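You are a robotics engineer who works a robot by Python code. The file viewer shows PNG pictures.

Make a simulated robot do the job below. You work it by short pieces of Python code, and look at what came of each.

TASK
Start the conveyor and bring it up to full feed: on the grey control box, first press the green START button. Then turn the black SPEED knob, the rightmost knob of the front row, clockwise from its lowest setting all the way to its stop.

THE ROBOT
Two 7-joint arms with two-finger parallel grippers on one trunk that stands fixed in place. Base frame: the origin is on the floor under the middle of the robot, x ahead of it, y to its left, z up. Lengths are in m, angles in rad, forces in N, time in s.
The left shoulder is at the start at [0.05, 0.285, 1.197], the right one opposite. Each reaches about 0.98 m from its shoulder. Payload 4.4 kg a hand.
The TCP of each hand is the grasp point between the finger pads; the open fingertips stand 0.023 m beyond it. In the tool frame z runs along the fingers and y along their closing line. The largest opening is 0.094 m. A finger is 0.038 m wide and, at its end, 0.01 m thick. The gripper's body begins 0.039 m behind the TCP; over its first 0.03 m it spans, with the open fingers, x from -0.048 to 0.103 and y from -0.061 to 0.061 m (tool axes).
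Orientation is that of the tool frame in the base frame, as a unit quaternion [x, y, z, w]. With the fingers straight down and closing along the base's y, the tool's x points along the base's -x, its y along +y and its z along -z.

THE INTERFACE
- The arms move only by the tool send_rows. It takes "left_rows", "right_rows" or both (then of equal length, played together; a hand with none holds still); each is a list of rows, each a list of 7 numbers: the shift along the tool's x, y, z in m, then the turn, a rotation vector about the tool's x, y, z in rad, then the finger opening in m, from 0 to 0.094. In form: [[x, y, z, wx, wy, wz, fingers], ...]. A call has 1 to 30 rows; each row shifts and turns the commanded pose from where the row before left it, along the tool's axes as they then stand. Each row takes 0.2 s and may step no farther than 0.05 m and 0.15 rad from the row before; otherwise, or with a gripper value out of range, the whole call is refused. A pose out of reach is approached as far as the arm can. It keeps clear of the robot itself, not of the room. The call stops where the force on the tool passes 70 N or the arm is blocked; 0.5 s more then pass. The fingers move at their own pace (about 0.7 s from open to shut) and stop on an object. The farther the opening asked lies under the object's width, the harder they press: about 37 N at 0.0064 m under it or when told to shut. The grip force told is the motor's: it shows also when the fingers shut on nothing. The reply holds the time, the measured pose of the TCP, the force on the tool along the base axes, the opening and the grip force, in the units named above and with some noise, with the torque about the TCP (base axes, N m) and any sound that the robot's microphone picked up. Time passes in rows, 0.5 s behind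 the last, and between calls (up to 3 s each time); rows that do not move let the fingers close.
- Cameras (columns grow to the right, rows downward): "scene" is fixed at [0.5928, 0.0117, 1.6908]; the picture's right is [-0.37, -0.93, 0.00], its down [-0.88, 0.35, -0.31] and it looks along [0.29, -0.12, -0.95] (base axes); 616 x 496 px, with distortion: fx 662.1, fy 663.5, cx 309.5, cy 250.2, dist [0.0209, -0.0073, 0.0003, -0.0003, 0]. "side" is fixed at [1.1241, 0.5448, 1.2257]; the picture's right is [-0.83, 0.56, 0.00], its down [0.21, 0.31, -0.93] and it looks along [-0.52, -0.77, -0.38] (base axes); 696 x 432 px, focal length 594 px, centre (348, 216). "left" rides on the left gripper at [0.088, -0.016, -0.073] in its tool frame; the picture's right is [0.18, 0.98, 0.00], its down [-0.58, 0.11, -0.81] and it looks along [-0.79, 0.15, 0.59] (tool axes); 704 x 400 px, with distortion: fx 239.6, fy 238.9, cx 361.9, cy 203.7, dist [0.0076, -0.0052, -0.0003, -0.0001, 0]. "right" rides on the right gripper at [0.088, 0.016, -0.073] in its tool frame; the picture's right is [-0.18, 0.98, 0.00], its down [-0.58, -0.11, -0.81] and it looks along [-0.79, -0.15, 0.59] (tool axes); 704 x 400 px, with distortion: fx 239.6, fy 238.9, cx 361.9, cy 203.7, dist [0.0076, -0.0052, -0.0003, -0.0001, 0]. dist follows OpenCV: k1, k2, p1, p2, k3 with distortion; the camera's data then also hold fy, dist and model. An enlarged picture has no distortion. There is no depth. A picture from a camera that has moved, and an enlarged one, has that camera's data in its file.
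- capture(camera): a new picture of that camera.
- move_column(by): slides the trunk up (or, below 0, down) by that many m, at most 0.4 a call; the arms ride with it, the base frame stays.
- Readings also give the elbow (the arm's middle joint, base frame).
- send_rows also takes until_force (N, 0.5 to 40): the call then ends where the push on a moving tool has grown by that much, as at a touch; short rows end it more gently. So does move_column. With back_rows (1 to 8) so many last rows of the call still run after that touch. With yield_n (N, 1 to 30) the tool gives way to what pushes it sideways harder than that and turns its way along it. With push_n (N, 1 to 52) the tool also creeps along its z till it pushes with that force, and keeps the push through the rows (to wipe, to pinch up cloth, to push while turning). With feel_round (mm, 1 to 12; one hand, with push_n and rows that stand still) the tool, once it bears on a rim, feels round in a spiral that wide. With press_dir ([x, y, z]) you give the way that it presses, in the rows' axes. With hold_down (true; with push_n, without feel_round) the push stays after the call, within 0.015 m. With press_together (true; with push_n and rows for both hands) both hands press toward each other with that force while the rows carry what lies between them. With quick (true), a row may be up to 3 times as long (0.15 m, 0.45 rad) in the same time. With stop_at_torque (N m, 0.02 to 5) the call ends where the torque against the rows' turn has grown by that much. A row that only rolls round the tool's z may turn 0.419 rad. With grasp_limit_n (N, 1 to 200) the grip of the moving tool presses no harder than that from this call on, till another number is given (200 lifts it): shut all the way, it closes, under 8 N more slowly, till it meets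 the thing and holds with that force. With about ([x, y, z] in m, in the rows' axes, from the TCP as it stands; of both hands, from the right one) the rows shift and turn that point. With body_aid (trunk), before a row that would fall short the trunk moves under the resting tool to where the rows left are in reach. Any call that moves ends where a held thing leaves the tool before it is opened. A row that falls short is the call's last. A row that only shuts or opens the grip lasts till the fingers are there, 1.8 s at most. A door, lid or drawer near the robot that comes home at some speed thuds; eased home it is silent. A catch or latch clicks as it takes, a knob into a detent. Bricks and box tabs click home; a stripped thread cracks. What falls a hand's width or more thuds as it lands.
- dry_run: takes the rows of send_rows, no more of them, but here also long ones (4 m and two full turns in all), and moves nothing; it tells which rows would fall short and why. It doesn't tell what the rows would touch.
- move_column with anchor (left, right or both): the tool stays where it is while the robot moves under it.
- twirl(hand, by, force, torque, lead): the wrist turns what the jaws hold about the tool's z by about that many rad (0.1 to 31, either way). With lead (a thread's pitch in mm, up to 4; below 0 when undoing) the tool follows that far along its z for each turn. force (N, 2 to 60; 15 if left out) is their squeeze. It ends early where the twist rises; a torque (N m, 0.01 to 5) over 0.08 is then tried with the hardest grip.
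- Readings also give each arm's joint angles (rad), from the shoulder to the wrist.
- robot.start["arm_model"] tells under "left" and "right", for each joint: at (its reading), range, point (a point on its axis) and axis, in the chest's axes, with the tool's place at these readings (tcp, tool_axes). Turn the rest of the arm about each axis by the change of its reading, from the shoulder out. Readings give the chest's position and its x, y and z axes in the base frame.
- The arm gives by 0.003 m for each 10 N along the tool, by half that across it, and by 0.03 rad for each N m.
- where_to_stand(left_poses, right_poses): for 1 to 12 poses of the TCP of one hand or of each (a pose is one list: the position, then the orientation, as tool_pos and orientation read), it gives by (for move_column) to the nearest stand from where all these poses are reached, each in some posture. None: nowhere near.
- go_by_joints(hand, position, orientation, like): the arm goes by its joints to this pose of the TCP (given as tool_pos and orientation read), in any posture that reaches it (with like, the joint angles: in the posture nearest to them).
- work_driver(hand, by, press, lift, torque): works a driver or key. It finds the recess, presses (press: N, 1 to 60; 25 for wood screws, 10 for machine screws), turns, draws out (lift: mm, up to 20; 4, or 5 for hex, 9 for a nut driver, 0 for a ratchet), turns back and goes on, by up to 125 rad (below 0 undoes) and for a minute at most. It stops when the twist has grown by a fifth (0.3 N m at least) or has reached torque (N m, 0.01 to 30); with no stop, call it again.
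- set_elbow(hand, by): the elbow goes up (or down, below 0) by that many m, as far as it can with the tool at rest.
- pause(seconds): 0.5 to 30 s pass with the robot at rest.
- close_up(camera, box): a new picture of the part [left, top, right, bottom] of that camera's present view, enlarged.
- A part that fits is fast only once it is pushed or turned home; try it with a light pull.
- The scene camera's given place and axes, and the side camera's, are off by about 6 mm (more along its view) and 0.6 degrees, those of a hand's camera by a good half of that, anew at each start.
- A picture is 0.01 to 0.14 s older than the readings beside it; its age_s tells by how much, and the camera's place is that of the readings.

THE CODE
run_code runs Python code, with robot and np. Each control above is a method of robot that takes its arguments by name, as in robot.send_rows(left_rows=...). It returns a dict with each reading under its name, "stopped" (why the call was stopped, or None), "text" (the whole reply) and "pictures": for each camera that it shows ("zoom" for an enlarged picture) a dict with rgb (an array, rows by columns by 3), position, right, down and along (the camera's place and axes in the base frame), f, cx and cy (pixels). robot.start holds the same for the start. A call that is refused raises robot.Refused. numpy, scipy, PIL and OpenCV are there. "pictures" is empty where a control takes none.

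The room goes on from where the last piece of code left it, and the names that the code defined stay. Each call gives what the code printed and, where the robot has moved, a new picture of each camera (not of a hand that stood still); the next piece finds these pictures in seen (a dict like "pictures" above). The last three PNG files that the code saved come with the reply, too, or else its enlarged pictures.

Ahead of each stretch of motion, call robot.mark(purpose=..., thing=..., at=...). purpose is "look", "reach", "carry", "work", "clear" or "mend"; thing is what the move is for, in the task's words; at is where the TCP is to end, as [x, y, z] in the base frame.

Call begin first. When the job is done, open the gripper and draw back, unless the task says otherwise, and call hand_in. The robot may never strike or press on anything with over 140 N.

Request:
begin()

```text
The code runs in /workdir/runs/start0.
t: 0.0
left_tool_pos: [0.6781, 0.2025, 1.0751]
left_orientation: [0.0, 1.0, -0.001, 0.0]
left_force: [-0.4, 0.4, 0.4]
left_wrist_torque: [-0.01, 0.0, 0.04]
left_width: 0.094
left_grip_force: 0.2
left_joint angles: [1.216, 0.454, -0.906, 1.47, 1.166, -2.011, 0.815]
left_elbow: [0.4147, 0.4547, 1.0757]
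right_tool_pos: [0.6345, -0.312, 1.0362]
right_orientation: [0.001, 1.0, 0.0, 0.0]
right_force: [-0.4, -0.5, 0.0]
right_wrist_torque: [0.0, 0.0, -0.01]
right_width: 0.0939
right_grip_force: 0.0
right_joint angles: [1.29, 0.808, -1.171, 1.651, -1.752, 1.775, -2.356]
right_elbow: [0.3433, -0.5759, 1.1217]
trunk travel left (down, up): [-0.276, 0.287]
chest position: [0.0002, 0.0, 1.1968]
chest axes: [[1.0, -0.0002, 0.0], [0.0002, 1.0, 0.0], [0.0, 0.0, 1.0]]
at 0 s; pictures: scene, right, left, side
```

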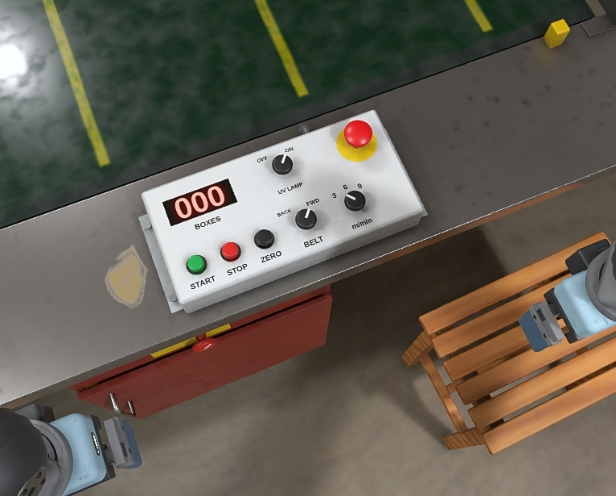

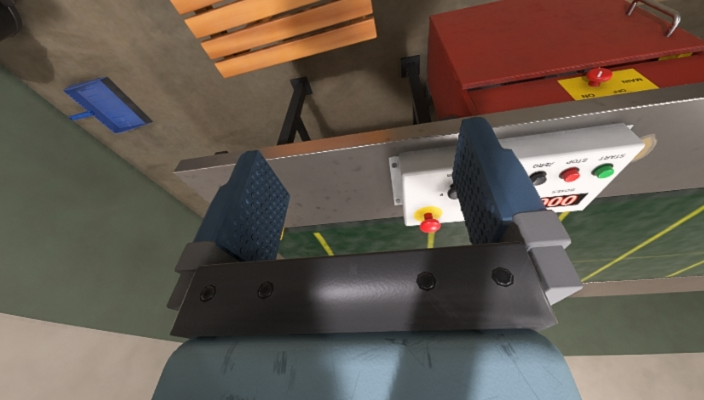

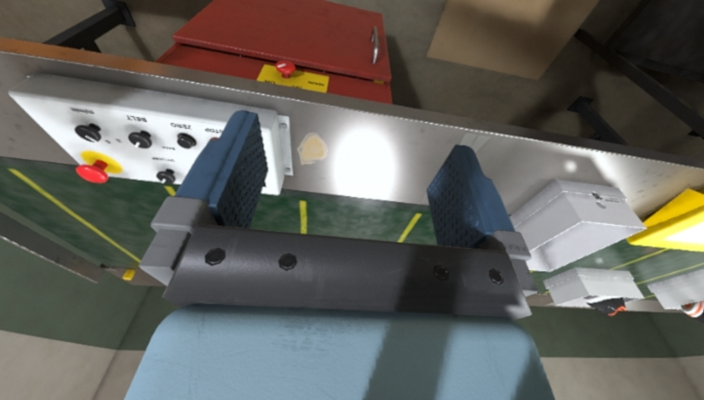

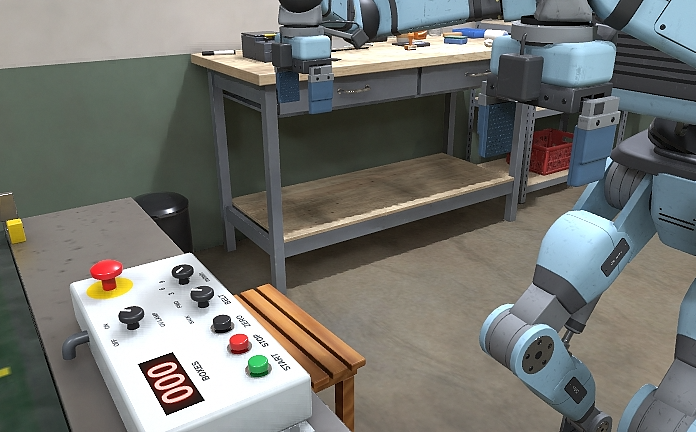

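```python
import cv2
from PIL import Image
def save(p,name):
    Image.fromarray(p['rgb']).save(name)
print(robot.start.keys())
for k,p in robot.start['pictures'].items():
    print(k,{a:b for a,b in p.items() if a!='rgb'})
z1=robot.close_up(camera='scene',box=[130,90,440,330])['pictures']['zoom']
z2=robot.close_up(camera='side',box=[50,235,330,432])['pictures']['zoom']
for z in (z1,z2): print({a:b for a,b in z.items() if a!='rgb'}, z['rgb'].shape)
print(robot.start['arm_model'])
```

```text
dict_keys(['stopped', 'text', 't', 'left_tool_pos', 'left_orientation', 'left_force', 'left_wrist_torque', 'left_width', 'left_grip_force', 'left_joint angles', 'left_elbow', 'right_tool_pos', 'right_orientation', 'right_force', 'right_wrist_torque', 'right_width', 'right_grip_force', 'right_joint angles', 'right_elbow', 'trunk travel left (down, up)', 'chest position', 'chest axes', 'pictures', 'arm_model'])
scene {'position': array([0.5928, 0.0117, 1.6908]), 'right': array([-0.3716, -0.9284,  0.    ]), 'down': array([-0.8824,  0.3532, -0.3107]), 'along': array([ 0.2884, -0.1155, -0.9505]), 'f': 662.1, 'cx': 309.5, 'cy': 250.2, 'fy': 663.5, 'dist': array([ 0.0209, -0.0073,  0.0003, -0.0003,  0.    ]), 'model': 'radial', 'age_s': 0.044}
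right {'position': array([ 0.5464, -0.2959,  1.1077]), 'right': array([1.853e-01, 9.827e-01, 2.000e-04]), 'down': array([ 0.5827, -0.1101,  0.8052]), 'along': array([ 0.7913, -0.149 , -0.593 ]), 'f': 239.6, 'cx': 361.9, 'cy': 203.7, 'fy': 238.9, 'dist': array([ 0.0076, -0.0052, -0.0003, -0.0001,  0.    ]), 'model': 'radial', 'age_s': 0.037}
left {'position': array([0.5892, 0.185 , 1.149 ]), 'right': array([-1.830e-01,  9.831e-01,  9.000e-04]), 'down': array([0.5821, 0.1077, 0.806 ]), 'along': array([ 0.7923,  0.1481, -0.5919]), 'f': 239.6, 'cx': 361.9, 'cy': 203.7, 'fy': 238.9, 'dist': array([ 0.0076, -0.0052, -0.0003, -0.0001,  0.    ]), 'model': 'radial', 'age_s': 0.022}
side {'position': array([1.1241, 0.5448, 1.2257]), 'right': array([-0.8287,  0.5597,  0.    ]), 'down': array([ 0.2125,  0.3147, -0.9251]), 'along': array([-0.5178, -0.7666, -0.3797]), 'f': 593.5, 'cx': 348.0, 'cy': 216.0, 'age_s': 0.019}
{'position': array([0.5928, 0.0117, 1.6908]), 'right': array([-0.3716, -0.9284,  0.    ]), 'down': array([-0.8824,  0.3532, -0.3107]), 'along': array([ 0.2884, -0.1155, -0.9505]), 'f': 1317.4, 'cx': 356.5, 'cy': 329.8, 'age_s': 0.044} (500, 616, 3)
{'position': array([1.1241, 0.5448, 1.2257]), 'right': array([-0.8287,  0.5597,  0.    ]), 'down': array([ 0.2125,  0.3147, -0.9251]), 'along': array([-0.5178, -0.7666, -0.3797]), 'f': 1301.4, 'cx': 694.5, 'cy': -41.7, 'age_s': 0.019} (432, 696, 3)
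{'left': {'at': [1.21597, 0.45396, -0.90548, 1.46992, 1.16553, -2.0101, 0.81559], 'range': [[-1.15192, 2.96706], [-0.40143, 2.56563], [-2.56563, 2.56563], [0.03491, 2.51327], [-2.86234, 2.86234], [-2.00713, 2.00713], [-3.00197, 3.00197]], 'point': [[0.05, 0.2094, 0.0], [0.05, 0.285, 0.0], [0.1562, 0.3403, -0.0393], [0.4147, 0.4551, -0.122], [0.5098, 0.3808, -0.0747], [0.6784, 0.2015, 0.041], [0.6784, 0.2015, -0.014]], 'axis': [[0.0, -1.0, 0.0], [0.3474, 0.0, 0.9377], [-0.8427, -0.4386, 0.3122], [-0.0194, -0.5548, -0.8318], [-0.6201, 0.6592, -0.4252], [-0.7284, -0.6852, 0.0], [0.0, 0.0, 1.0]], 'slides': [False, False, False, False, False, False, False], 'tcp': [0.6784, 0.2015, -0.121], 'tool_axes': [[-1.0, 0.0003, 0.0], [0.0003, 1.0, 0.0], [0.0, 0.0, -1.0]]}, 'right': {'at': [1.28927, 0.80879, -1.17129, 1.65126, -1.75161, 1.77552, -2.35619], 'range': [[-1.15192, 2.96706], [-0.40143, 2.56563], [-2.56563, 2.56563], [0.03491, 2.51327], [-2.86234, 2.86234], [-2.00713, 2.00713], [-3.00197, 3.00197]], 'point': [[0.05, -0.2094, 0.0], [0.05, -0.285, 0.0], [0.1336, -0.3761, -0.0242], [0.3435, -0.5761, -0.0768], [0.4466, -0.5009, -0.0543], [0.635, -0.3126, 0.001], [0.635, -0.3126, -0.054]], 'axis': [[0.0, -1.0, 0.0], [-0.2778, 0.0, -0.9606], [0.6633, -0.7234, -0.1918], [-0.0143, -0.2685, 0.9632], [0.6925, 0.6922, 0.2033], [-0.7069, 0.7073, 0.0], [0.0, 0.0, -1.0]], 'slides': [False, False, False, False, False, False, False], 'tcp': [0.635, -0.3126, -0.161], 'tool_axes': [[-1.0, 0.0002, 0.0], [0.0002, 1.0, 0.0], [0.0, 0.0, -1.0]]}}
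at 0 s; pictures: 002_zoom.png, 003_zoom.png
```

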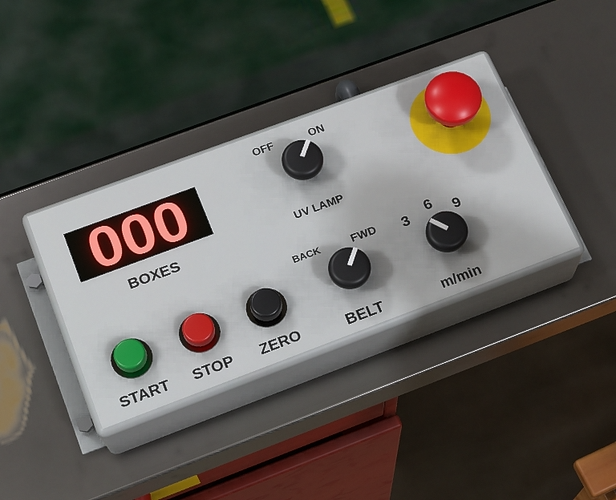

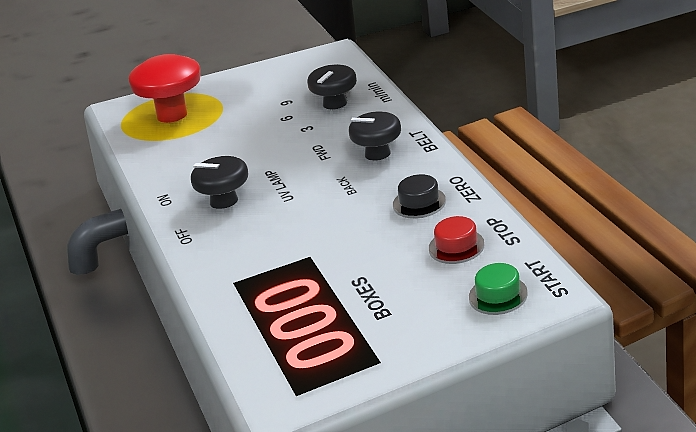

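```python
Z={}
Z['sc_b']=robot.close_up(camera='scene',box=[170,215,280,305])['pictures']['zoom']
Z['sc_k']=robot.close_up(camera='scene',box=[285,160,395,250])['pictures']['zoom']
Z['si_k']=robot.close_up(camera='side',box=[130,250,246,322])['pictures']['zoom']
Z['si_b']=robot.close_up(camera='side',box=[190,310,306,382])['pictures']['zoom']
Z['r']=robot.close_up(camera='right',box=[500,120,660,220])['pictures']['zoom']
Z['l']=robot.close_up(camera='left',box=[50,100,210,195])['pictures']['zoom']
def cat(a,b):
    h=max(a.shape[0],b.shape[0]); o=np.zeros((h,a.shape[1]+b.shape[1],3),np.uint8)
    o[:a.shape[0],:a.shape[1]]=a;o[:b.shape[0],a.shape[1]:]=b;return o
for k,z in Z.items(): print(k,z['rgb'].shape,z['f'],z['cx'],z['cy'])
Image.fromarray(cat(Z['sc_b']['rgb'],Z['sc_k']['rgb'])).save('a.png')
Image.fromarray(cat(Z['si_b']['rgb'],Z['si_k']['rgb'])).save('b.png')
Image.fromarray(cat(Z['r']['rgb'],Z['l']['rgb'])).save('c.png')
```

```text
sc_b (500, 616, 3) 3689.9 778.4 195.5
sc_k (500, 616, 3) 3689.9 138.0 501.3
si_k (432, 696, 3) 3560.7 1308.0 -204.0
si_b (432, 696, 3) 3560.7 948.0 -564.0
r (397, 704, 3) 946.3 -510.3 331.5
l (397, 704, 3) 993.4 1314.8 432.3
at 0 s; pictures: a.png, b.png, c.png
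```

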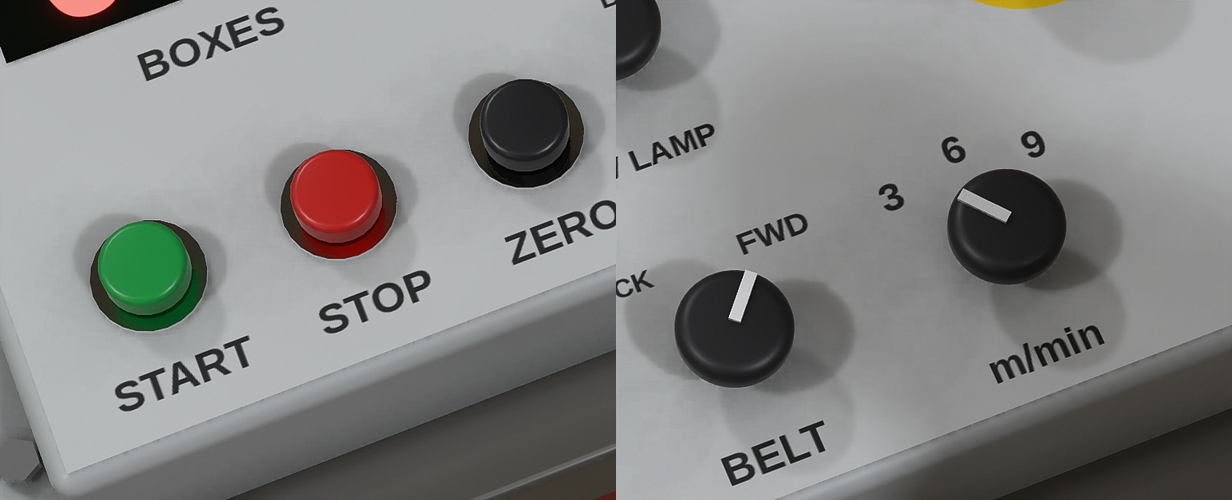

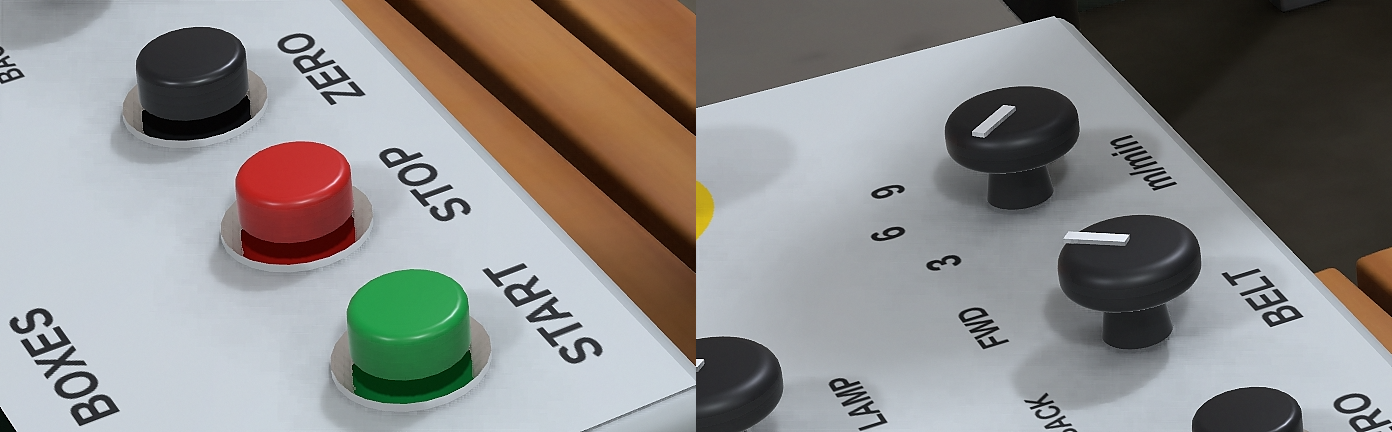

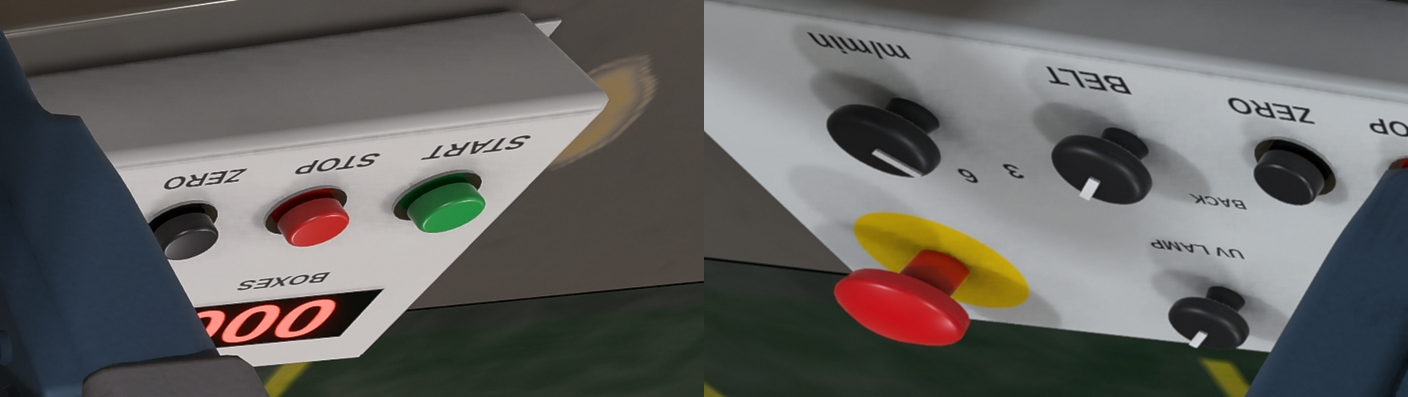

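```python
def ray(p,u,v):
    if 'dist' in p and p.get('dist') is not None:
        K=np.array([[p['f'],0,p['cx']],[0,p.get('fy',p['f']),p['cy']],[0,0,1]])
        x,y=cv2.undistortPoints(np.array([[[u,v]]],float),K,np.array(p['dist']))[0,0]
    else: x=(u-p['cx'])/p['f'];y=(v-p['cy'])/p['f']
    d=np.array(p['along'])+x*np.array(p['right'])+y*np.array(p['down'])
    return np.array(p['position']),d/np.linalg.norm(d)
def tri(rs):
    A=np.zeros((3,3));b=np.zeros(3)
    for o,d in rs:
        M=np.eye(3)-np.outer(d,d);A+=M;b+=M@o
    x=np.linalg.solve(A,b)
    return x,[round(1000*np.linalg.norm(np.cross(x-o,d)),1) for o,d in rs]
def proj(p,X):
    d=np.array(X)-p['position'];z=d@p['along']
    return np.array([p['cx']+p['f']*(d@p['right'])/z,p['cy']+p.get('fy',p['f'])*(d@p['down'])/z])
np.set_printoptions(precision=4,suppress=True)
obs={
'start':[('sc_b',143,263),('si_b',407,304),('r',449,209)],
'stop':[('sc_b',335,191),('si_b',293,173),('r',316,226)],
'zero':[('sc_b',524,119),('si_b',191,55),('r',190,238),('l',581,178)],
'sp_in':[('sc_k',392,217),('si_k',315,107),('l',171,152)],
'sp_out':[('sc_k',345,195),('si_k',281,134),('l',216,175)],
'be_in':[('sc_k',119,319),('si_k',433,237),('l',391,180)],
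'be_out':[('sc_k',135,272),('si_k',369,235),('l',381,198)],
'3':[('sc_k',275,197),('si_k',248,262),('l',309,171)],
'6':[('sc_k',338,150),('si_k',192,233),('l',264,175)],
'9':[('sc_k',417,144),('si_k',192,191)],
}
P={}
for k,o in obs.items():
    P[k],e=tri([ray(Z[c],u,v) for c,u,v in o]);print(k,P[k],e, tri([ray(Z[c],u,v) for c,u,v in o[:2]]))
Z['z1']=z1;Z['z2']=z2
obs2={'d1':[('z1',64,234),('z2',296,395)],'d2':[('z1',195,188),('z2',234,282)],'d3':[('z1',213,234),('z2',311,257)],'d4':[('z1',81,282),('z2',380,363)],'uv':[('z1',302,156),('z2',218,166)],'es':[('z1',453,95),('z2',164,70)]}
for k,o in obs2.items():
    P[k],e=tri([ray(Z[c],u,v) for c,u,v in o]);print(k,P[k],e)
```

```text
start [0.9015 0.0495 0.8328] [np.float64(10.3), np.float64(6.0), np.float64(5.1)] (array([0.9002, 0.053 , 0.8363]), [np.float64(7.8), np.float64(7.8)])
stop [ 0.9016 -0.0003  0.8331] [np.float64(10.5), np.float64(5.7), np.float64(5.6)] (array([0.9002, 0.0037, 0.8365]), [np.float64(7.7), np.float64(7.7)])
zero [ 0.8997 -0.0517  0.8331] [np.float64(10.9), np.float64(6.0), np.float64(4.3), np.float64(3.9)] (array([ 0.9002, -0.0454,  0.8369]), [np.float64(7.5), np.float64(7.5)])
sp_in [ 0.8986 -0.1828  0.8481] [np.float64(7.7), np.float64(7.5), np.float64(4.2)] (array([ 0.9003, -0.1799,  0.8485]), [np.float64(7.2), np.float64(7.2)])
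sp_out [ 0.9089 -0.1748  0.8473] [np.float64(8.1), np.float64(8.0), np.float64(4.4)] (array([ 0.9107, -0.1717,  0.848 ]), [np.float64(7.6), np.float64(7.6)])
be_in [ 0.8985 -0.1105  0.848 ] [np.float64(7.9), np.float64(7.4), np.float64(4.2)] (array([ 0.9002, -0.1074,  0.8486]), [np.float64(7.2), np.float64(7.2)])
be_out [ 0.9091 -0.119   0.8478] [np.float64(8.3), np.float64(7.8), np.float64(4.4)] (array([ 0.9108, -0.1159,  0.8483]), [np.float64(7.6), np.float64(7.6)])
3 [ 0.9232 -0.1631  0.8248] [np.float64(8.2), np.float64(7.8), np.float64(4.7)] (array([ 0.925 , -0.1597,  0.8254]), [np.float64(7.5), np.float64(7.5)])
6 [ 0.9294 -0.1829  0.8246] [np.float64(8.1), np.float64(8.0), np.float64(4.6)] (array([ 0.9311, -0.1796,  0.8254]), [np.float64(7.6), np.float64(7.6)])
9 [ 0.925  -0.1989  0.8256] [np.float64(7.5), np.float64(7.5)] (array([ 0.925 , -0.1989,  0.8256]), [np.float64(7.5), np.float64(7.5)])
d1 [1.0065 0.0687 0.825 ] [np.float64(8.0), np.float64(8.0)]
d2 [ 1.0057 -0.0294  0.8251] [np.float64(8.0), np.float64(8.0)]
d3 [ 0.9668 -0.0293  0.825 ] [np.float64(7.6), np.float64(7.6)]
d4 [0.9675 0.0685 0.8246] [np.float64(8.0), np.float64(8.0)]
uv [ 0.9898 -0.1064  0.848 ] [np.float64(7.6), np.float64(7.6)]
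es [ 0.9898 -0.2213  0.8576] [np.float64(7.3), np.float64(7.3)]
at 0 s; pictures: none, as the robot has not moved
```

```python
from scipy.spatial.transform import Rotation as R
Z['si_L']=robot.close_up(camera='side',box=[460,75,660,200])['pictures']['zoom']
Z['si_R']=robot.close_up(camera='side',box=[245,50,361,122])['pictures']['zoom']
Z['sc_L']=robot.close_up(camera='scene',box=[60,395,170,485])['pictures']['zoom']
Z['sc_R']=robot.close_up(camera='scene',box=[500,275,610,365])['pictures']['zoom']
Image.fromarray(cat(Z['si_L']['rgb'],Z['si_R']['rgb'])).save('a.png')
Image.fromarray(cat(Z['sc_L']['rgb'],Z['sc_R']['rgb'])).save('b.png')
R0=R.from_quat([0,1,0,0])
def ori(yaw,tilt): return R.from_euler('z',yaw,degrees=True)*R.from_euler('y',-tilt,degrees=True)*R0
print(ori(0,30).as_matrix())
for t in (0,15,20,25,30,35,40):
    o=ori(-15,t); p=np.array([0.9,0.05,0.83])-o.apply([0.017,0,0.022])
    r=robot.where_to_stand(left_poses=[list(p)+list(o.as_quat())]); print('L',t,r['text'])
for t in (0,10,15,20,25,30,35):
    ps=[]
    for y in (50,7,-36):
        o=ori(y,t); p=np.array([0.899,-0.182,0.8415])-o.apply([0.005,0,0.015]); ps.append(list(p)+list(o.as_quat()))
    r=robot.where_to_stand(right_poses=ps); print('R',t,r['text'])
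```

```text
[[-0.866  0.     0.5  ]
 [ 0.     1.     0.   ]
 [-0.5    0.    -0.866]]
L 0 by: None
L 15 by: None
L 20 by: None
L 25 by: None
L 30 by: None
L 35 by: None
L 40 by: -0.2
R 0 by: None
R 10 by: None
R 15 by: None
R 20 by: None
R 25 by: None
R 30 by: None
R 35 by: None
at 0 s; pictures: scene, side, a.png, b.png
```

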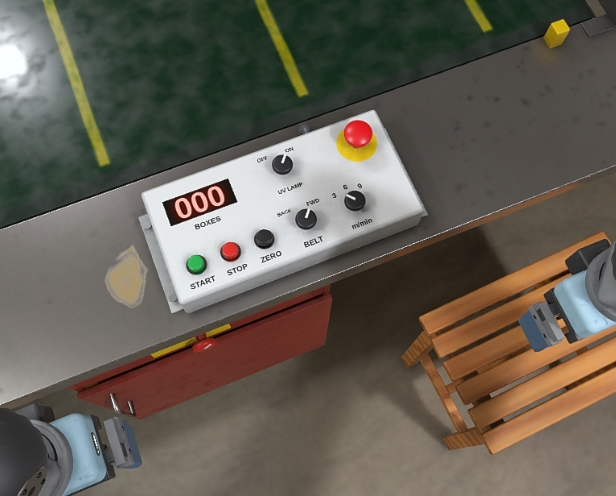

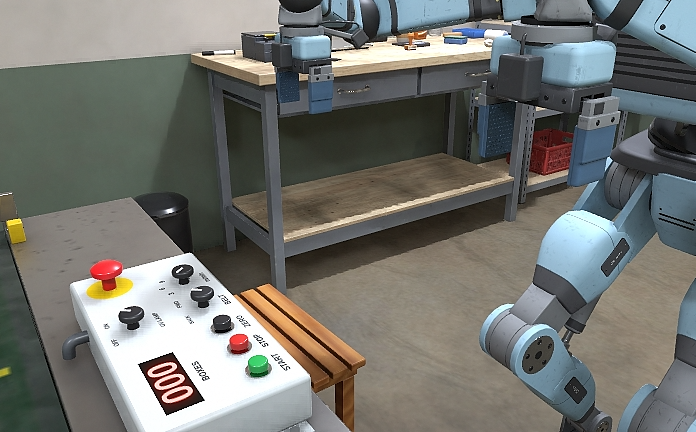

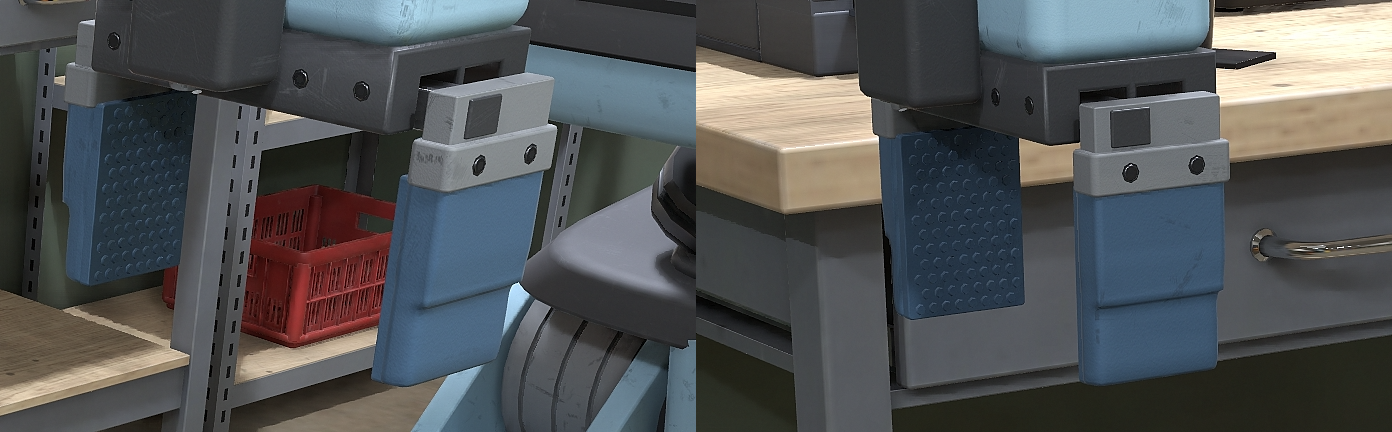

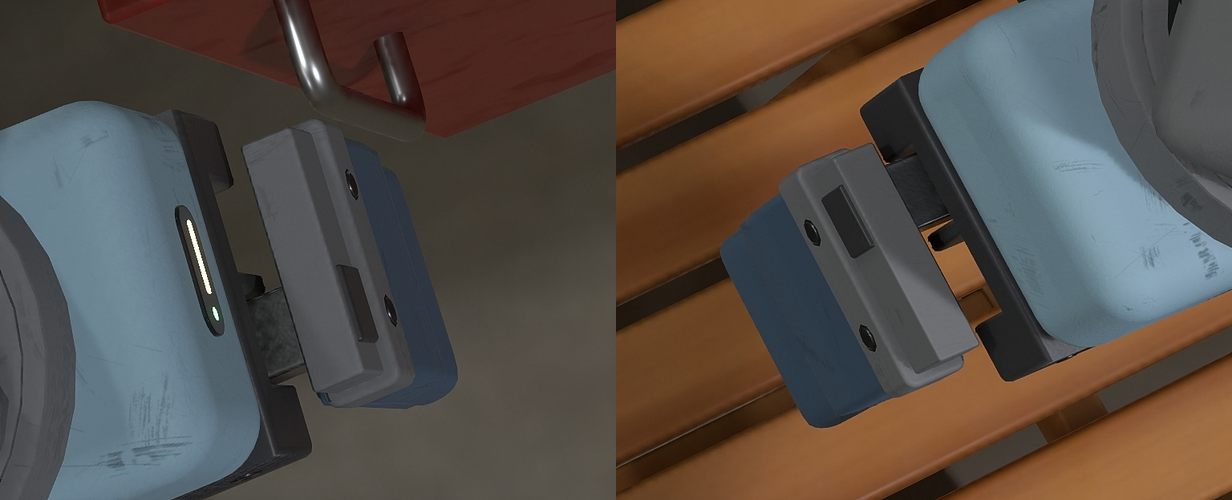

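```python
st={'left':(np.array(robot.start['left_tool_pos']),R.from_quat(robot.start['left_orientation'])),
    'right':(np.array(robot.start['right_tool_pos']),R.from_quat(robot.start['right_orientation']))}
def row(p0,o0,p1,o1,w):
    return [float(v) for v in list(o0.inv().apply(p1-p0))+list((o0.inv()*o1).as_rotvec())+[w]]
for t in (25,30,35,40,45,50):
    o=ori(-15,t); p=np.array([0.9,0.05,0.83])-o.apply([0.017,0,0.022])
    for dz in (0,0.2):
        r=robot.dry_run(left_rows=[row(*st['left'],p+[0,0,dz],o,0.0)]); print('L',t,dz,r['text'])
for t in (20,25,30,35,40,45,50):
    out=[]
    for y in (60,50,40,30,7,-16,-26,-36,-46):
        o=ori(y,t); p=np.array([0.899,-0.182,0.8415])-o.apply([0.005,0,0.015])
        r=robot.where_to_stand(right_poses=[list(p)+list(o.as_quat())]); 
        w=p-o.apply([0,0,0.162]); out.append((y,r['by'],round(float(np.hypot(w[0]-0.05,w[1]+0.285)),3)))
    print('R',t,out)
```

```text
L 25 0 left hand would fall short: row 1 (row 1: joint 4 at its end (1 is at the shoulder); short by 0.03 m and 0.035 rad; the last pose is in reach with the trunk moved by -0.15 m; with body_aid the robot looks for a place from which the rows are in reach)
L 25 0.2 every row is in reach
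L 30 0 left hand would fall short: row 1 (row 1: the arm is stretched; short by 0.012 m and 0.017 rad; the last pose is in reach with the trunk moved by -0.05 m; with body_aid the robot looks for a place from which the rows are in reach)
L 30 0.2 every row is in reach
L 35 0 every row is in reach
L 35 0.2 every row is in reach
L 40 0 every row is in reach
L 40 0.2 every row is in reach
L 45 0 every row is in reach
L 45 0.2 every row is in reach
L 50 0 every row is in reach
L 50 0.2 every row is in reach
R 20 [(60, None, 0.823), (50, None, 0.815), (40, None, 0.809), (30, None, 0.804), (7, None, 0.799), (-16, None, 0.804), (-26, None, 0.809), (-36, None, 0.815), (-46, None, 0.823)]
R 25 [(60, None, 0.815), (50, None, 0.805), (40, None, 0.797), (30, None, 0.791), (7, None, 0.785), (-16, None, 0.791), (-26, None, 0.797), (-36, None, 0.805), (-46, None, 0.815)]
R 30 [(60, None, 0.807), (50, None, 0.796), (40, None, 0.786), (30, -0.2, 0.778), (7, -0.1, 0.771), (-16, -0.2, 0.778), (-26, None, 0.786), (-36, None, 0.796), (-46, None, 0.807)]
R 35 [(60, None, 0.801), (50, None, 0.787), (40, -0.2, 0.775), (30, -0.2, 0.767), (7, -0.2, 0.758), (-16, -0.2, 0.766), (-26, -0.2, 0.775), (-36, None, 0.787), (-46, None, 0.8)]
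R 40 [(60, None, 0.794), (50, -0.2, 0.779), (40, -0.2, 0.765), (30, -0.2, 0.755), (7, -0.2, 0.745), (-16, -0.2, 0.755), (-26, -0.2, 0.765), (-36, -0.2, 0.778), (-46, None, 0.794)]
R 45 [(60, None, 0.788), (50, -0.2, 0.771), (40, -0.2, 0.756), (30, -0.2, 0.745), (7, -0.2, 0.734), (-16, -0.2, 0.745), (-26, -0.2, 0.756), (-36, -0.2, 0.771), (-46, None, 0.788)]
R 50 [(60, None, 0.783), (50, -0.2, 0.764), (40, -0.2, 0.748), (30, -0.2, 0.735), (7, -0.2, 0.723), (-16, -0.2, 0.735), (-26, -0.2, 0.748), (-36, -0.2, 0.764), (-46, None, 0.783)]
at 0 s; pictures: scene, side
```

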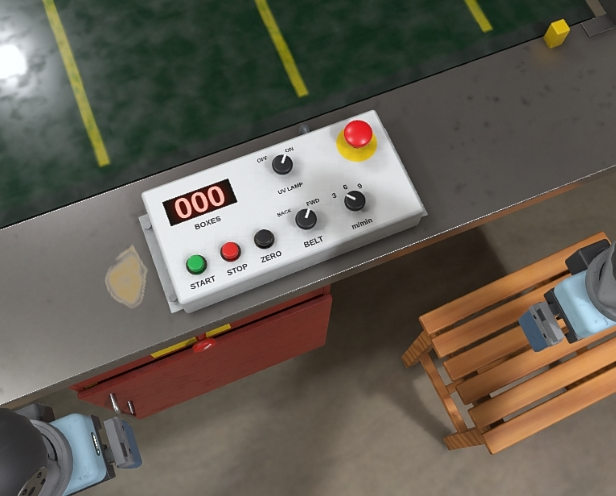

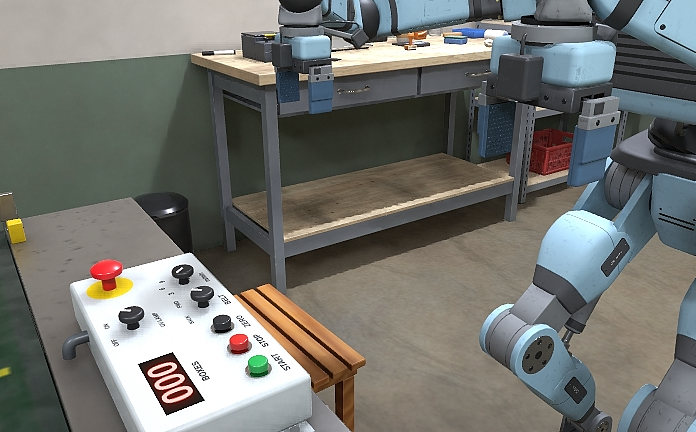

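```python
def tipbox(p,o,w,s):
    return np.array([p+o.apply([x,s*y,0.023]) for x,y in ((0.019,w/2),(-0.019,w/2),(-0.019,w/2+0.01),(0.019,w/2+0.01))])
def overlay(z,p,o,w,cam=None):
    im=z['rgb'].copy(); cam=cam or z
    for s in (1,-1):
        B=tipbox(p,o,w,s); q=np.array([proj(cam,X) for X in B]); 
        cv2.polylines(im,[np.round(q*16).astype(np.int32)],True,(255,255,0),1,cv2.LINE_AA,4)
        for X in B:
            q2=np.array([proj(cam,X),proj(cam,X-o.apply([0,0,0.02]))])
            cv2.polylines(im,[np.round(q2*16).astype(np.int32)],False,(255,255,0),1,cv2.LINE_AA,4)
    return im
Z['lf']=robot.close_up(camera='left',box=[150,80,560,313])['pictures']['zoom']
Z['rf']=robot.close_up(camera='right',box=[170,80,580,313])['pictures']['zoom']
Image.fromarray(cat(overlay(Z['si_L'],*st['left'],0.094),overlay(Z['si_R'],*st['right'],0.094))).save('a.png')
Image.fromarray(cat(overlay(Z['sc_L'],*st['left'],0.094),overlay(Z['sc_R'],*st['right'],0.094))).save('b.png')
Image.fromarray(cat(overlay(Z['lf'],*st['left'],0.094),overlay(Z['rf'],*st['right'],0.094))).save('c.png')
```

```text
at 0 s; pictures: a.png, b.png, c.png
```

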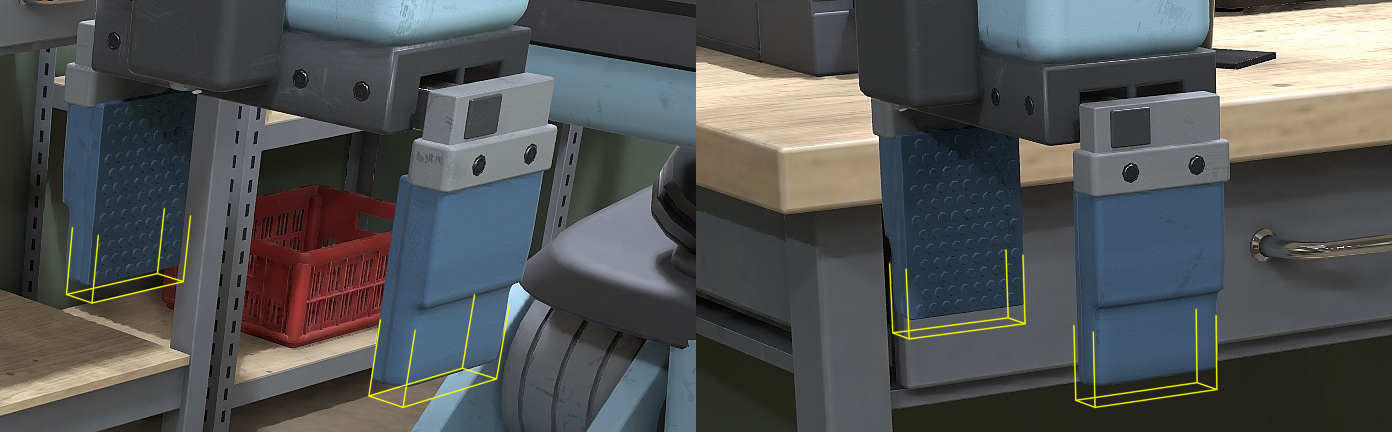

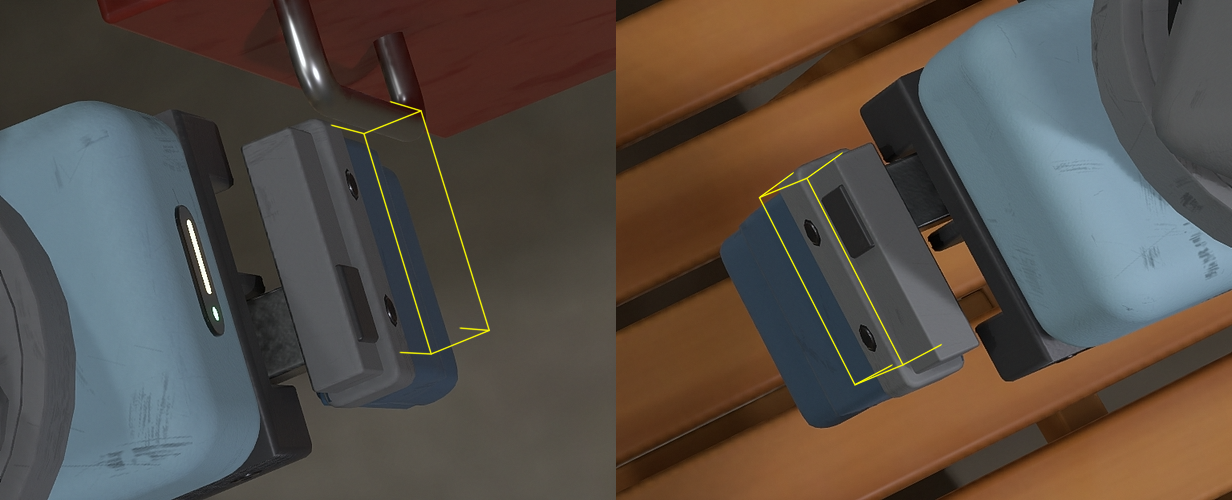

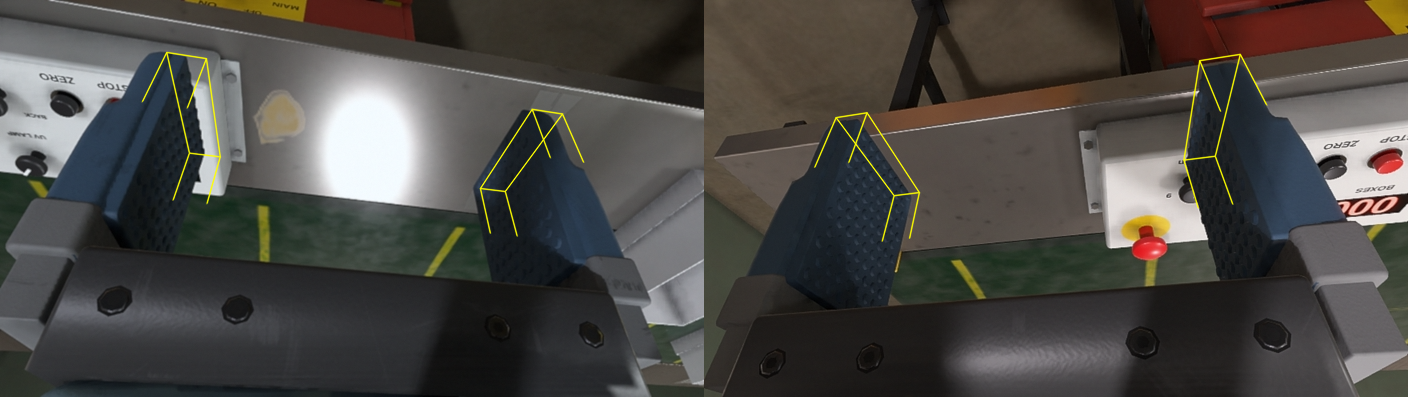

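```python
from scipy.optimize import least_squares
camof=lambda k:{'sc':'scene','si':'side','z1':'scene','z2':'side'}.get(k[:2]) or {'l':'left','r':'right'}[k[0]]
cams=['scene','side','left','right']
def corr(z,c):
    M=np.array([z['right'],z['down'],z['along']]).T
    M2=M@R.from_rotvec(c[3:]).as_matrix()
    d=dict(z);d.update(position=z['position']+M@c[:3],right=M2[:,0],down=M2[:,1],along=M2[:,2]);return d
L0,R0s=st['left'],st['right']
# tool landmarks: (pic,pose,kind,sx,sy,width,u,v)
tl=[('si_L',L0,'f',-1,1,.094,479,164),('si_L',L0,'f',1,1,.094,531,153),('si_L',L0,'r1',-1,1,0,301,78),('si_L',L0,'r2',-1,1,0,362,91),('si_L',L0,'r2',-1,-1,0,114,41),
('si_R',R0s,'f',-1,1,.094,434,173),('si_R',R0s,'f',1,1,.094,500,165),('si_R',R0s,'r1',-1,1,0,300,97),('si_R',R0s,'r2',-1,1,0,333,104),
('sc_L',L0,'f',-1,-1,.094,352,184),('sc_L',L0,'f',1,-1,.094,392,310),('sc_R',R0s,'f',-1,1,.094,196,232),('sc_R',R0s,'f',1,1,.094,251,338),
('lf',L0,'r2',1,-1,0,114,300),('lf',L0,'r1',1,-1,0,237,309),('lf',L0,'r1',1,1,0,497,327),('lf',L0,'r2',1,1,0,592,333),
('rf',R0s,'r2',1,-1,0,68,363),('rf',R0s,'r1',1,-1,0,166,357),('rf',R0s,'r1',1,1,0,438,342),('rf',R0s,'r2',1,1,0,568,335)]
tips=[]
for k,ps,s,d in [('si_L',L0,1,(0,-18)),('si_L',L0,-1,(-1,-16)),('si_R',R0s,1,(1,-20)),('si_R',R0s,-1,(0,-18)),('sc_L',L0,-1,(-27,57)),('sc_R',R0s,1,(-44,45)),('lf',L0,-1,(-17,0)),('lf',L0,1,(-6,1)),('rf',R0s,-1,(-2,2)),('rf',R0s,1,(0,4))]:
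    X=tipbox(*ps,0.094,s).mean(0); tips.append((k,X,proj(Z[k],X)+d))
allobs={**obs,**obs2}
def BA():
    names=list(allobs)
    def res(x):
        C=dict(zip(cams,x[:24].reshape(4,6)));g=x[24:31];X=dict(zip(names,x[31:].reshape(-1,3)));r=[]
        ZZ={k:corr(z,C[camof(k)]) for k,z in Z.items()}
        for c in cams:
            s=1 if c in('scene','side') else .6
            r+=list(C[c]/(s*np.array([.005,.005,.008,.008,.008,.008])))
        for n,o in allobs.items():
            for k,u,v in o: r+=list((proj(ZZ[k],X[n])-[u,v])/2.5)
        for k,(p,o),kind,sx,sy,w,u,v in tl:
            q={'f':[sx*g[0],sy*(w/2+g[1]),g[2]],'r1':[sx*g[3],sy*g[4],g[6]],'r2':[sx*g[3],sy*g[5],g[6]]}[kind]
            r+=list((proj(ZZ[k],p+o.apply(q))-[u,v])/2.5)
        for k,Xt,uv in tips: r+=list((proj(ZZ[k],Xt)-uv)/4)
        return np.array(r)
    x0=np.r_[np.zeros(24),.01,.02,-.025,.02,.02,.04,-.05,np.concatenate([P[n] for n in names])]
    s=least_squares(res,x0,x_scale=0.003,loss='soft_l1',f_scale=2)
    cov=np.linalg.inv(s.jac.T@s.jac);sd=np.sqrt(np.diag(cov))
    C=dict(zip(cams,s.x[:24].reshape(4,6)))
    print('rms',np.sqrt(np.mean(s.fun**2)),'max',np.abs(s.fun).max());print(C);print(s.x[24:31])
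    for i,n in enumerate(names): P[n]=s.x[31+3*i:34+3*i];print(n,P[n],sd[31+3*i:34+3*i])
    return C,s.x[24:31]
C,G=BA()
```

```text
rms 0.36463405604129884 max 1.8759593584665595
{'scene': array([-0.0009, -0.005 , -0.0036,  0.0069,  0.0103,  0.0024]), 'side': array([ 0.0021,  0.0045,  0.0008, -0.0004, -0.002 , -0.0013]), 'left': array([ 0.0041,  0.0002,  0.0011, -0.002 , -0.0006, -0.0007]), 'right': array([ 0.0009, -0.0024,  0.0022, -0.0023,  0.0012, -0.0012])}
[ 0.01    0.0156 -0.033   0.0262  0.0216  0.0394 -0.0484]
start [0.9042 0.0458 0.8298] [0.0012 0.0011 0.0013]
stop [ 0.9042 -0.0041  0.83  ] [0.0012 0.001  0.0012]
zero [ 0.9038 -0.0541  0.83  ] [0.0011 0.001  0.0012]
sp_in [ 0.904  -0.1908  0.8418] [0.001  0.0011 0.0012]
sp_out [ 0.9144 -0.1827  0.8412] [0.001  0.0011 0.0013]
be_in [ 0.9039 -0.1169  0.842 ] [0.001  0.001  0.0012]
be_out [ 0.9147 -0.1257  0.8417] [0.001  0.0011 0.0012]
3 [ 0.9289 -0.1707  0.8183] [0.0011 0.0012 0.0013]
6 [ 0.9352 -0.191   0.8181] [0.0011 0.0012 0.0013]
9 [ 0.9289 -0.2107  0.8183] [0.0011 0.0013 0.0014]
d1 [1.0114 0.0608 0.8181] [0.0017 0.0019 0.0022]
d2 [ 1.0107 -0.0389  0.8179] [0.0016 0.0021 0.0022]
d3 [ 0.9713 -0.0383  0.818 ] [0.0016 0.002  0.0022]
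d4 [0.9721 0.061  0.8179] [0.0017 0.0019 0.0022]
uv [ 0.9945 -0.1169  0.8411] [0.0016 0.0021 0.0022]
es [ 0.9944 -0.2338  0.8507] [0.0015 0.0023 0.0023]
at 0 s; pictures: none, as the robot has not moved
```

```python
def upd(r):
    for h in ('left','right'):
        if h+'_tool_pos' in r: st[h]=(np.array(r[h+'_tool_pos']),R.from_quat(r[h+'_orientation']))
    print(r['text']); return r
def path(h,p1,o1,w0,w1,n,via=None):
    p0,o0=st[h]; rv=(o0.inv()*o1).as_rotvec(); rows=[];pp,oo=p0,o0
    for i in range(1,n+1):
        s=0.5-0.5*np.cos(np.pi*i/n)
        p=p0+(p1-p0)*s if via is None else (1-s)**2*p0+2*s*(1-s)*np.array(via)+s*s*p1
        o=o0*R.from_rotvec(rv*s)
        rows.append(row(pp,oo,p,o,float(w1)));pp,oo=p,o
    return rows
oL=ori(-15,35); corner=np.array([0.018,0,0.0225])
pPre=P['start']+[0,0,0.025]-oL.apply(corner)
print(pPre)
print(robot.dry_run(left_rows=[row(*st['left'],pPre+[0,0,0.14],oL,0.0),row(pPre,oL,pPre-[0,0,0.04],oL,0.0)])['text'])
robot.mark(purpose='reach',thing='green START button',at=[float(v) for v in pPre])
r=upd(robot.move_column(by=-0.14))
rows=path('left',pPre,oL,0.094,0.0,10)
d=robot.dry_run(left_rows=rows);print(d['text'])
if 'every row' in d['text']:
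    r=upd(robot.send_rows(left_rows=rows))
```

```text
[0.906  0.0454 0.8836]
every row is in reach
t: 2.3
left_tool_pos: [0.6777, 0.2018, 0.9366]
left_orientation: [0.0, 1.0, -0.001, 0.0]
left_force: [-0.4, 0.2, 0.2]
left_wrist_torque: [-0.01, -0.02, -0.01]
left_width: 0.094
left_grip_force: 0.0
left_joint angles: [1.215, 0.452, -0.902, 1.47, 1.162, -2.011, 0.813]
left_elbow: [0.4166, 0.456, 0.934]
right_tool_pos: [0.6345, -0.3125, 0.8971]
right_orientation: [0.001, 1.0, 0.0, 0.0]
right_force: [-0.3, -0.2, 0.5]
right_wrist_torque: [0.02, -0.02, -0.02]
right_width: 0.0939
right_grip_force: 0.0
right_joint angles: [1.29, 0.808, -1.171, 1.651, -1.752, 1.777, -2.356]
right_elbow: [0.3446, -0.5764, 0.9799]
trunk travel left (down, up): [-0.136, 0.427]
chest position: [-0.0003, -0.0008, 1.0569]
chest axes: [[1.0, 0.0, 0.0004], [0.0, 1.0, 0.0], [-0.0004, 0.0, 1.0]]
every row is in reach
t: 4.8
left_tool_pos: [0.9059, 0.0447, 0.8842]
left_orientation: [0.125, 0.946, -0.038, 0.296]
left_force: [-0.5, -0.6, -0.6]
left_wrist_torque: [-0.03, -0.01, 0.01]
left_width: 0.0
left_grip_force: 19.0
left_joint angles: [1.389, -0.028, -1.098, 0.571, 0.892, -1.082, 0.304]
left_elbow: [0.4632, 0.2554, 0.9906]
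right_tool_pos: [0.6345, -0.3124, 0.8967]
right_orientation: [0.001, 1.0, 0.0, 0.0]
right_force: [-0.3, 0.0, -0.2]
right_wrist_torque: [0.02, -0.01, 0.01]
right_width: 0.0939
right_grip_force: 0.0
right_joint angles: [1.29, 0.808, -1.171, 1.651, -1.752, 1.777, -2.356]
right_elbow: [0.3446, -0.5764, 0.9799]
left joints allow a turn about the tool's z of: [3.316, -2.793]
trunk travel left (down, up): [-0.136, 0.427]
chest position: [0.0, -0.0008, 1.0567]
chest axes: [[1.0, -0.0001, 0.0001], [0.0001, 1.0, -0.0001], [-0.0001, 0.0001, 1.0]]
at 5 s; pictures: scene, right, left, side
```

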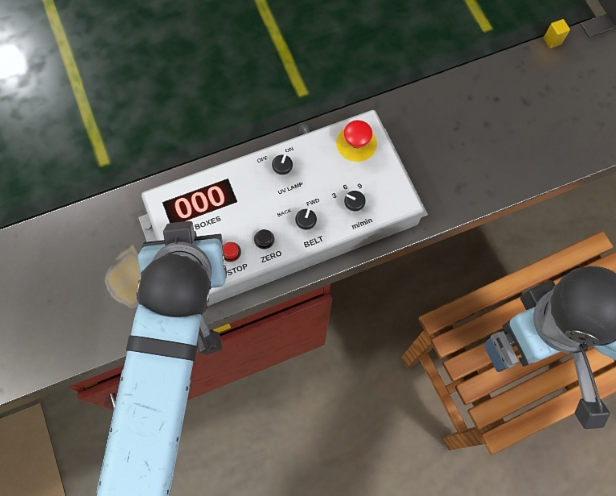

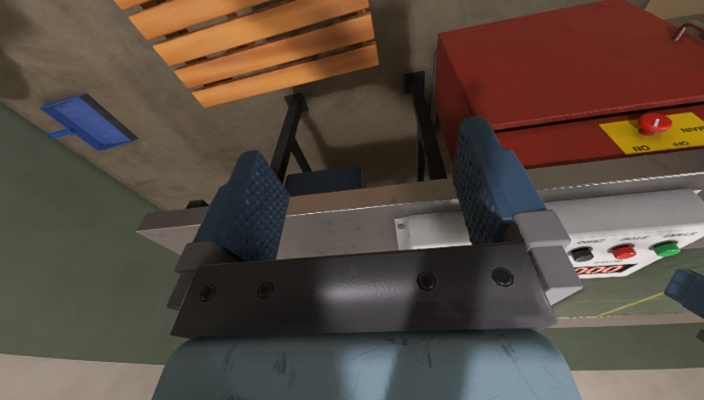

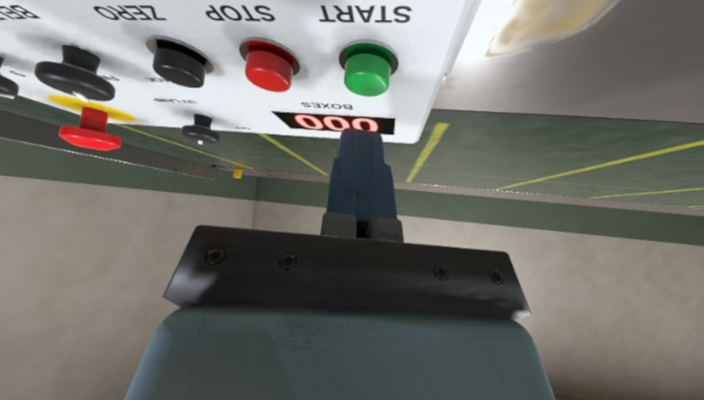

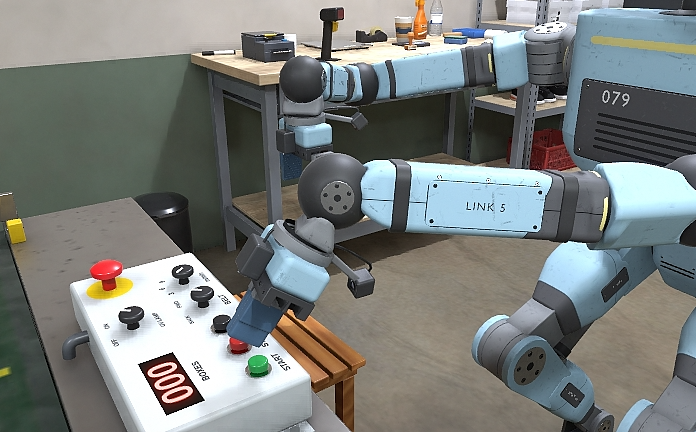

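```python
Z['si_p']=robot.close_up(camera='side',box=[190,305,320,386])['pictures']['zoom']
Z['l2']=robot.close_up(camera='left',box=[220,10,500,170])['pictures']['zoom']
def ov(k,h,w,pts):
    c=corr(Z[k],C[camof(k)]); im=overlay(Z[k],*st[h],w,c)
    for X in pts: cv2.drawMarker(im,tuple(int(round(v)) for v in proj(c,X)),(255,0,255),cv2.MARKER_CROSS,12,1)
    return im
cn=st['left'][0]+st['left'][1].apply(corner);print(cn)
pts=[P['start'],P['stop'],cn]
Image.fromarray(cat(ov('si_p','left',0,pts),ov('l2','left',0,pts))).save('a.png')
before=robot.capture(camera='scene')['pictures']['scene']
```

```text
[0.904  0.0453 0.8555]
at 5 s; pictures: a.png
```

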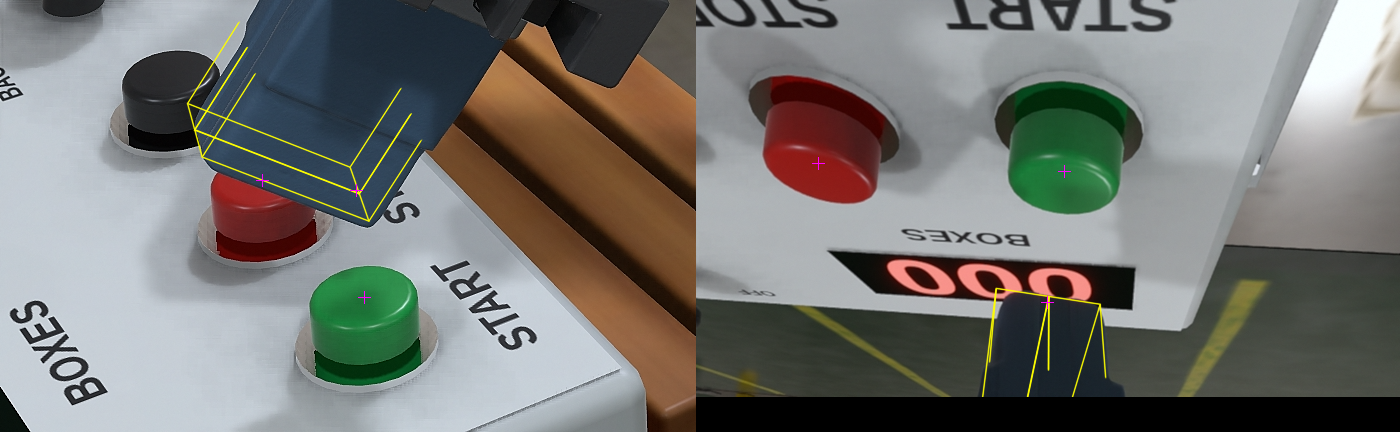

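```python
p,o=st['left']
def vrow(o,dz,w): return [float(v) for v in o.inv().apply([0,0,dz])]+[0,0,0,w]
rows=[vrow(o,-0.005,0.0)]*4+[vrow(o,-0.002,0.0)]*9+[vrow(o,0.012,0.0),vrow(o,0.018,0.0)]
print(robot.dry_run(left_rows=rows)['text'])
robot.mark(purpose='work',thing='green START button',at=[float(v) for v in p-[0,0,0.031]])
r=upd(robot.send_rows(left_rows=rows,until_force=12,back_rows=2))
```

```text
every row is in reach
t: 8.4
left_tool_pos: [0.9055, 0.0465, 0.8877]
left_orientation: [0.126, 0.945, -0.037, 0.298]
left_force: [0.7, 0.6, 0.4]
left_wrist_torque: [-0.02, 0.0, -0.03]
left_width: 0.0
left_grip_force: 19.4
left_joint angles: [1.384, -0.023, -1.079, 0.588, 0.873, -1.089, 0.305]
left_elbow: [0.4642, 0.2624, 0.9897]
right_tool_pos: [0.6346, -0.3124, 0.8967]
right_orientation: [0.001, 1.0, 0.0, 0.0]
right_force: [-0.3, -0.1, -0.5]
right_wrist_torque: [0.01, -0.01, 0.03]
right_width: 0.0939
right_grip_force: 0.1
right_joint angles: [1.29, 0.808, -1.171, 1.651, -1.752, 1.777, -2.356]
right_elbow: [0.3446, -0.5764, 0.9799]
left joints allow a turn about the tool's z of: [3.316, -2.793]
a touch in row 11; it went on from row 14
trunk travel left (down, up): [-0.136, 0.427]
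chest position: [0.0001, -0.0008, 1.0567]
chest axes: [[1.0, 0.0, -0.0001], [0.0, 1.0, -0.0001], [0.0001, 0.0001, 1.0]]
heard: click
at 9 s; pictures: scene, left, side
```

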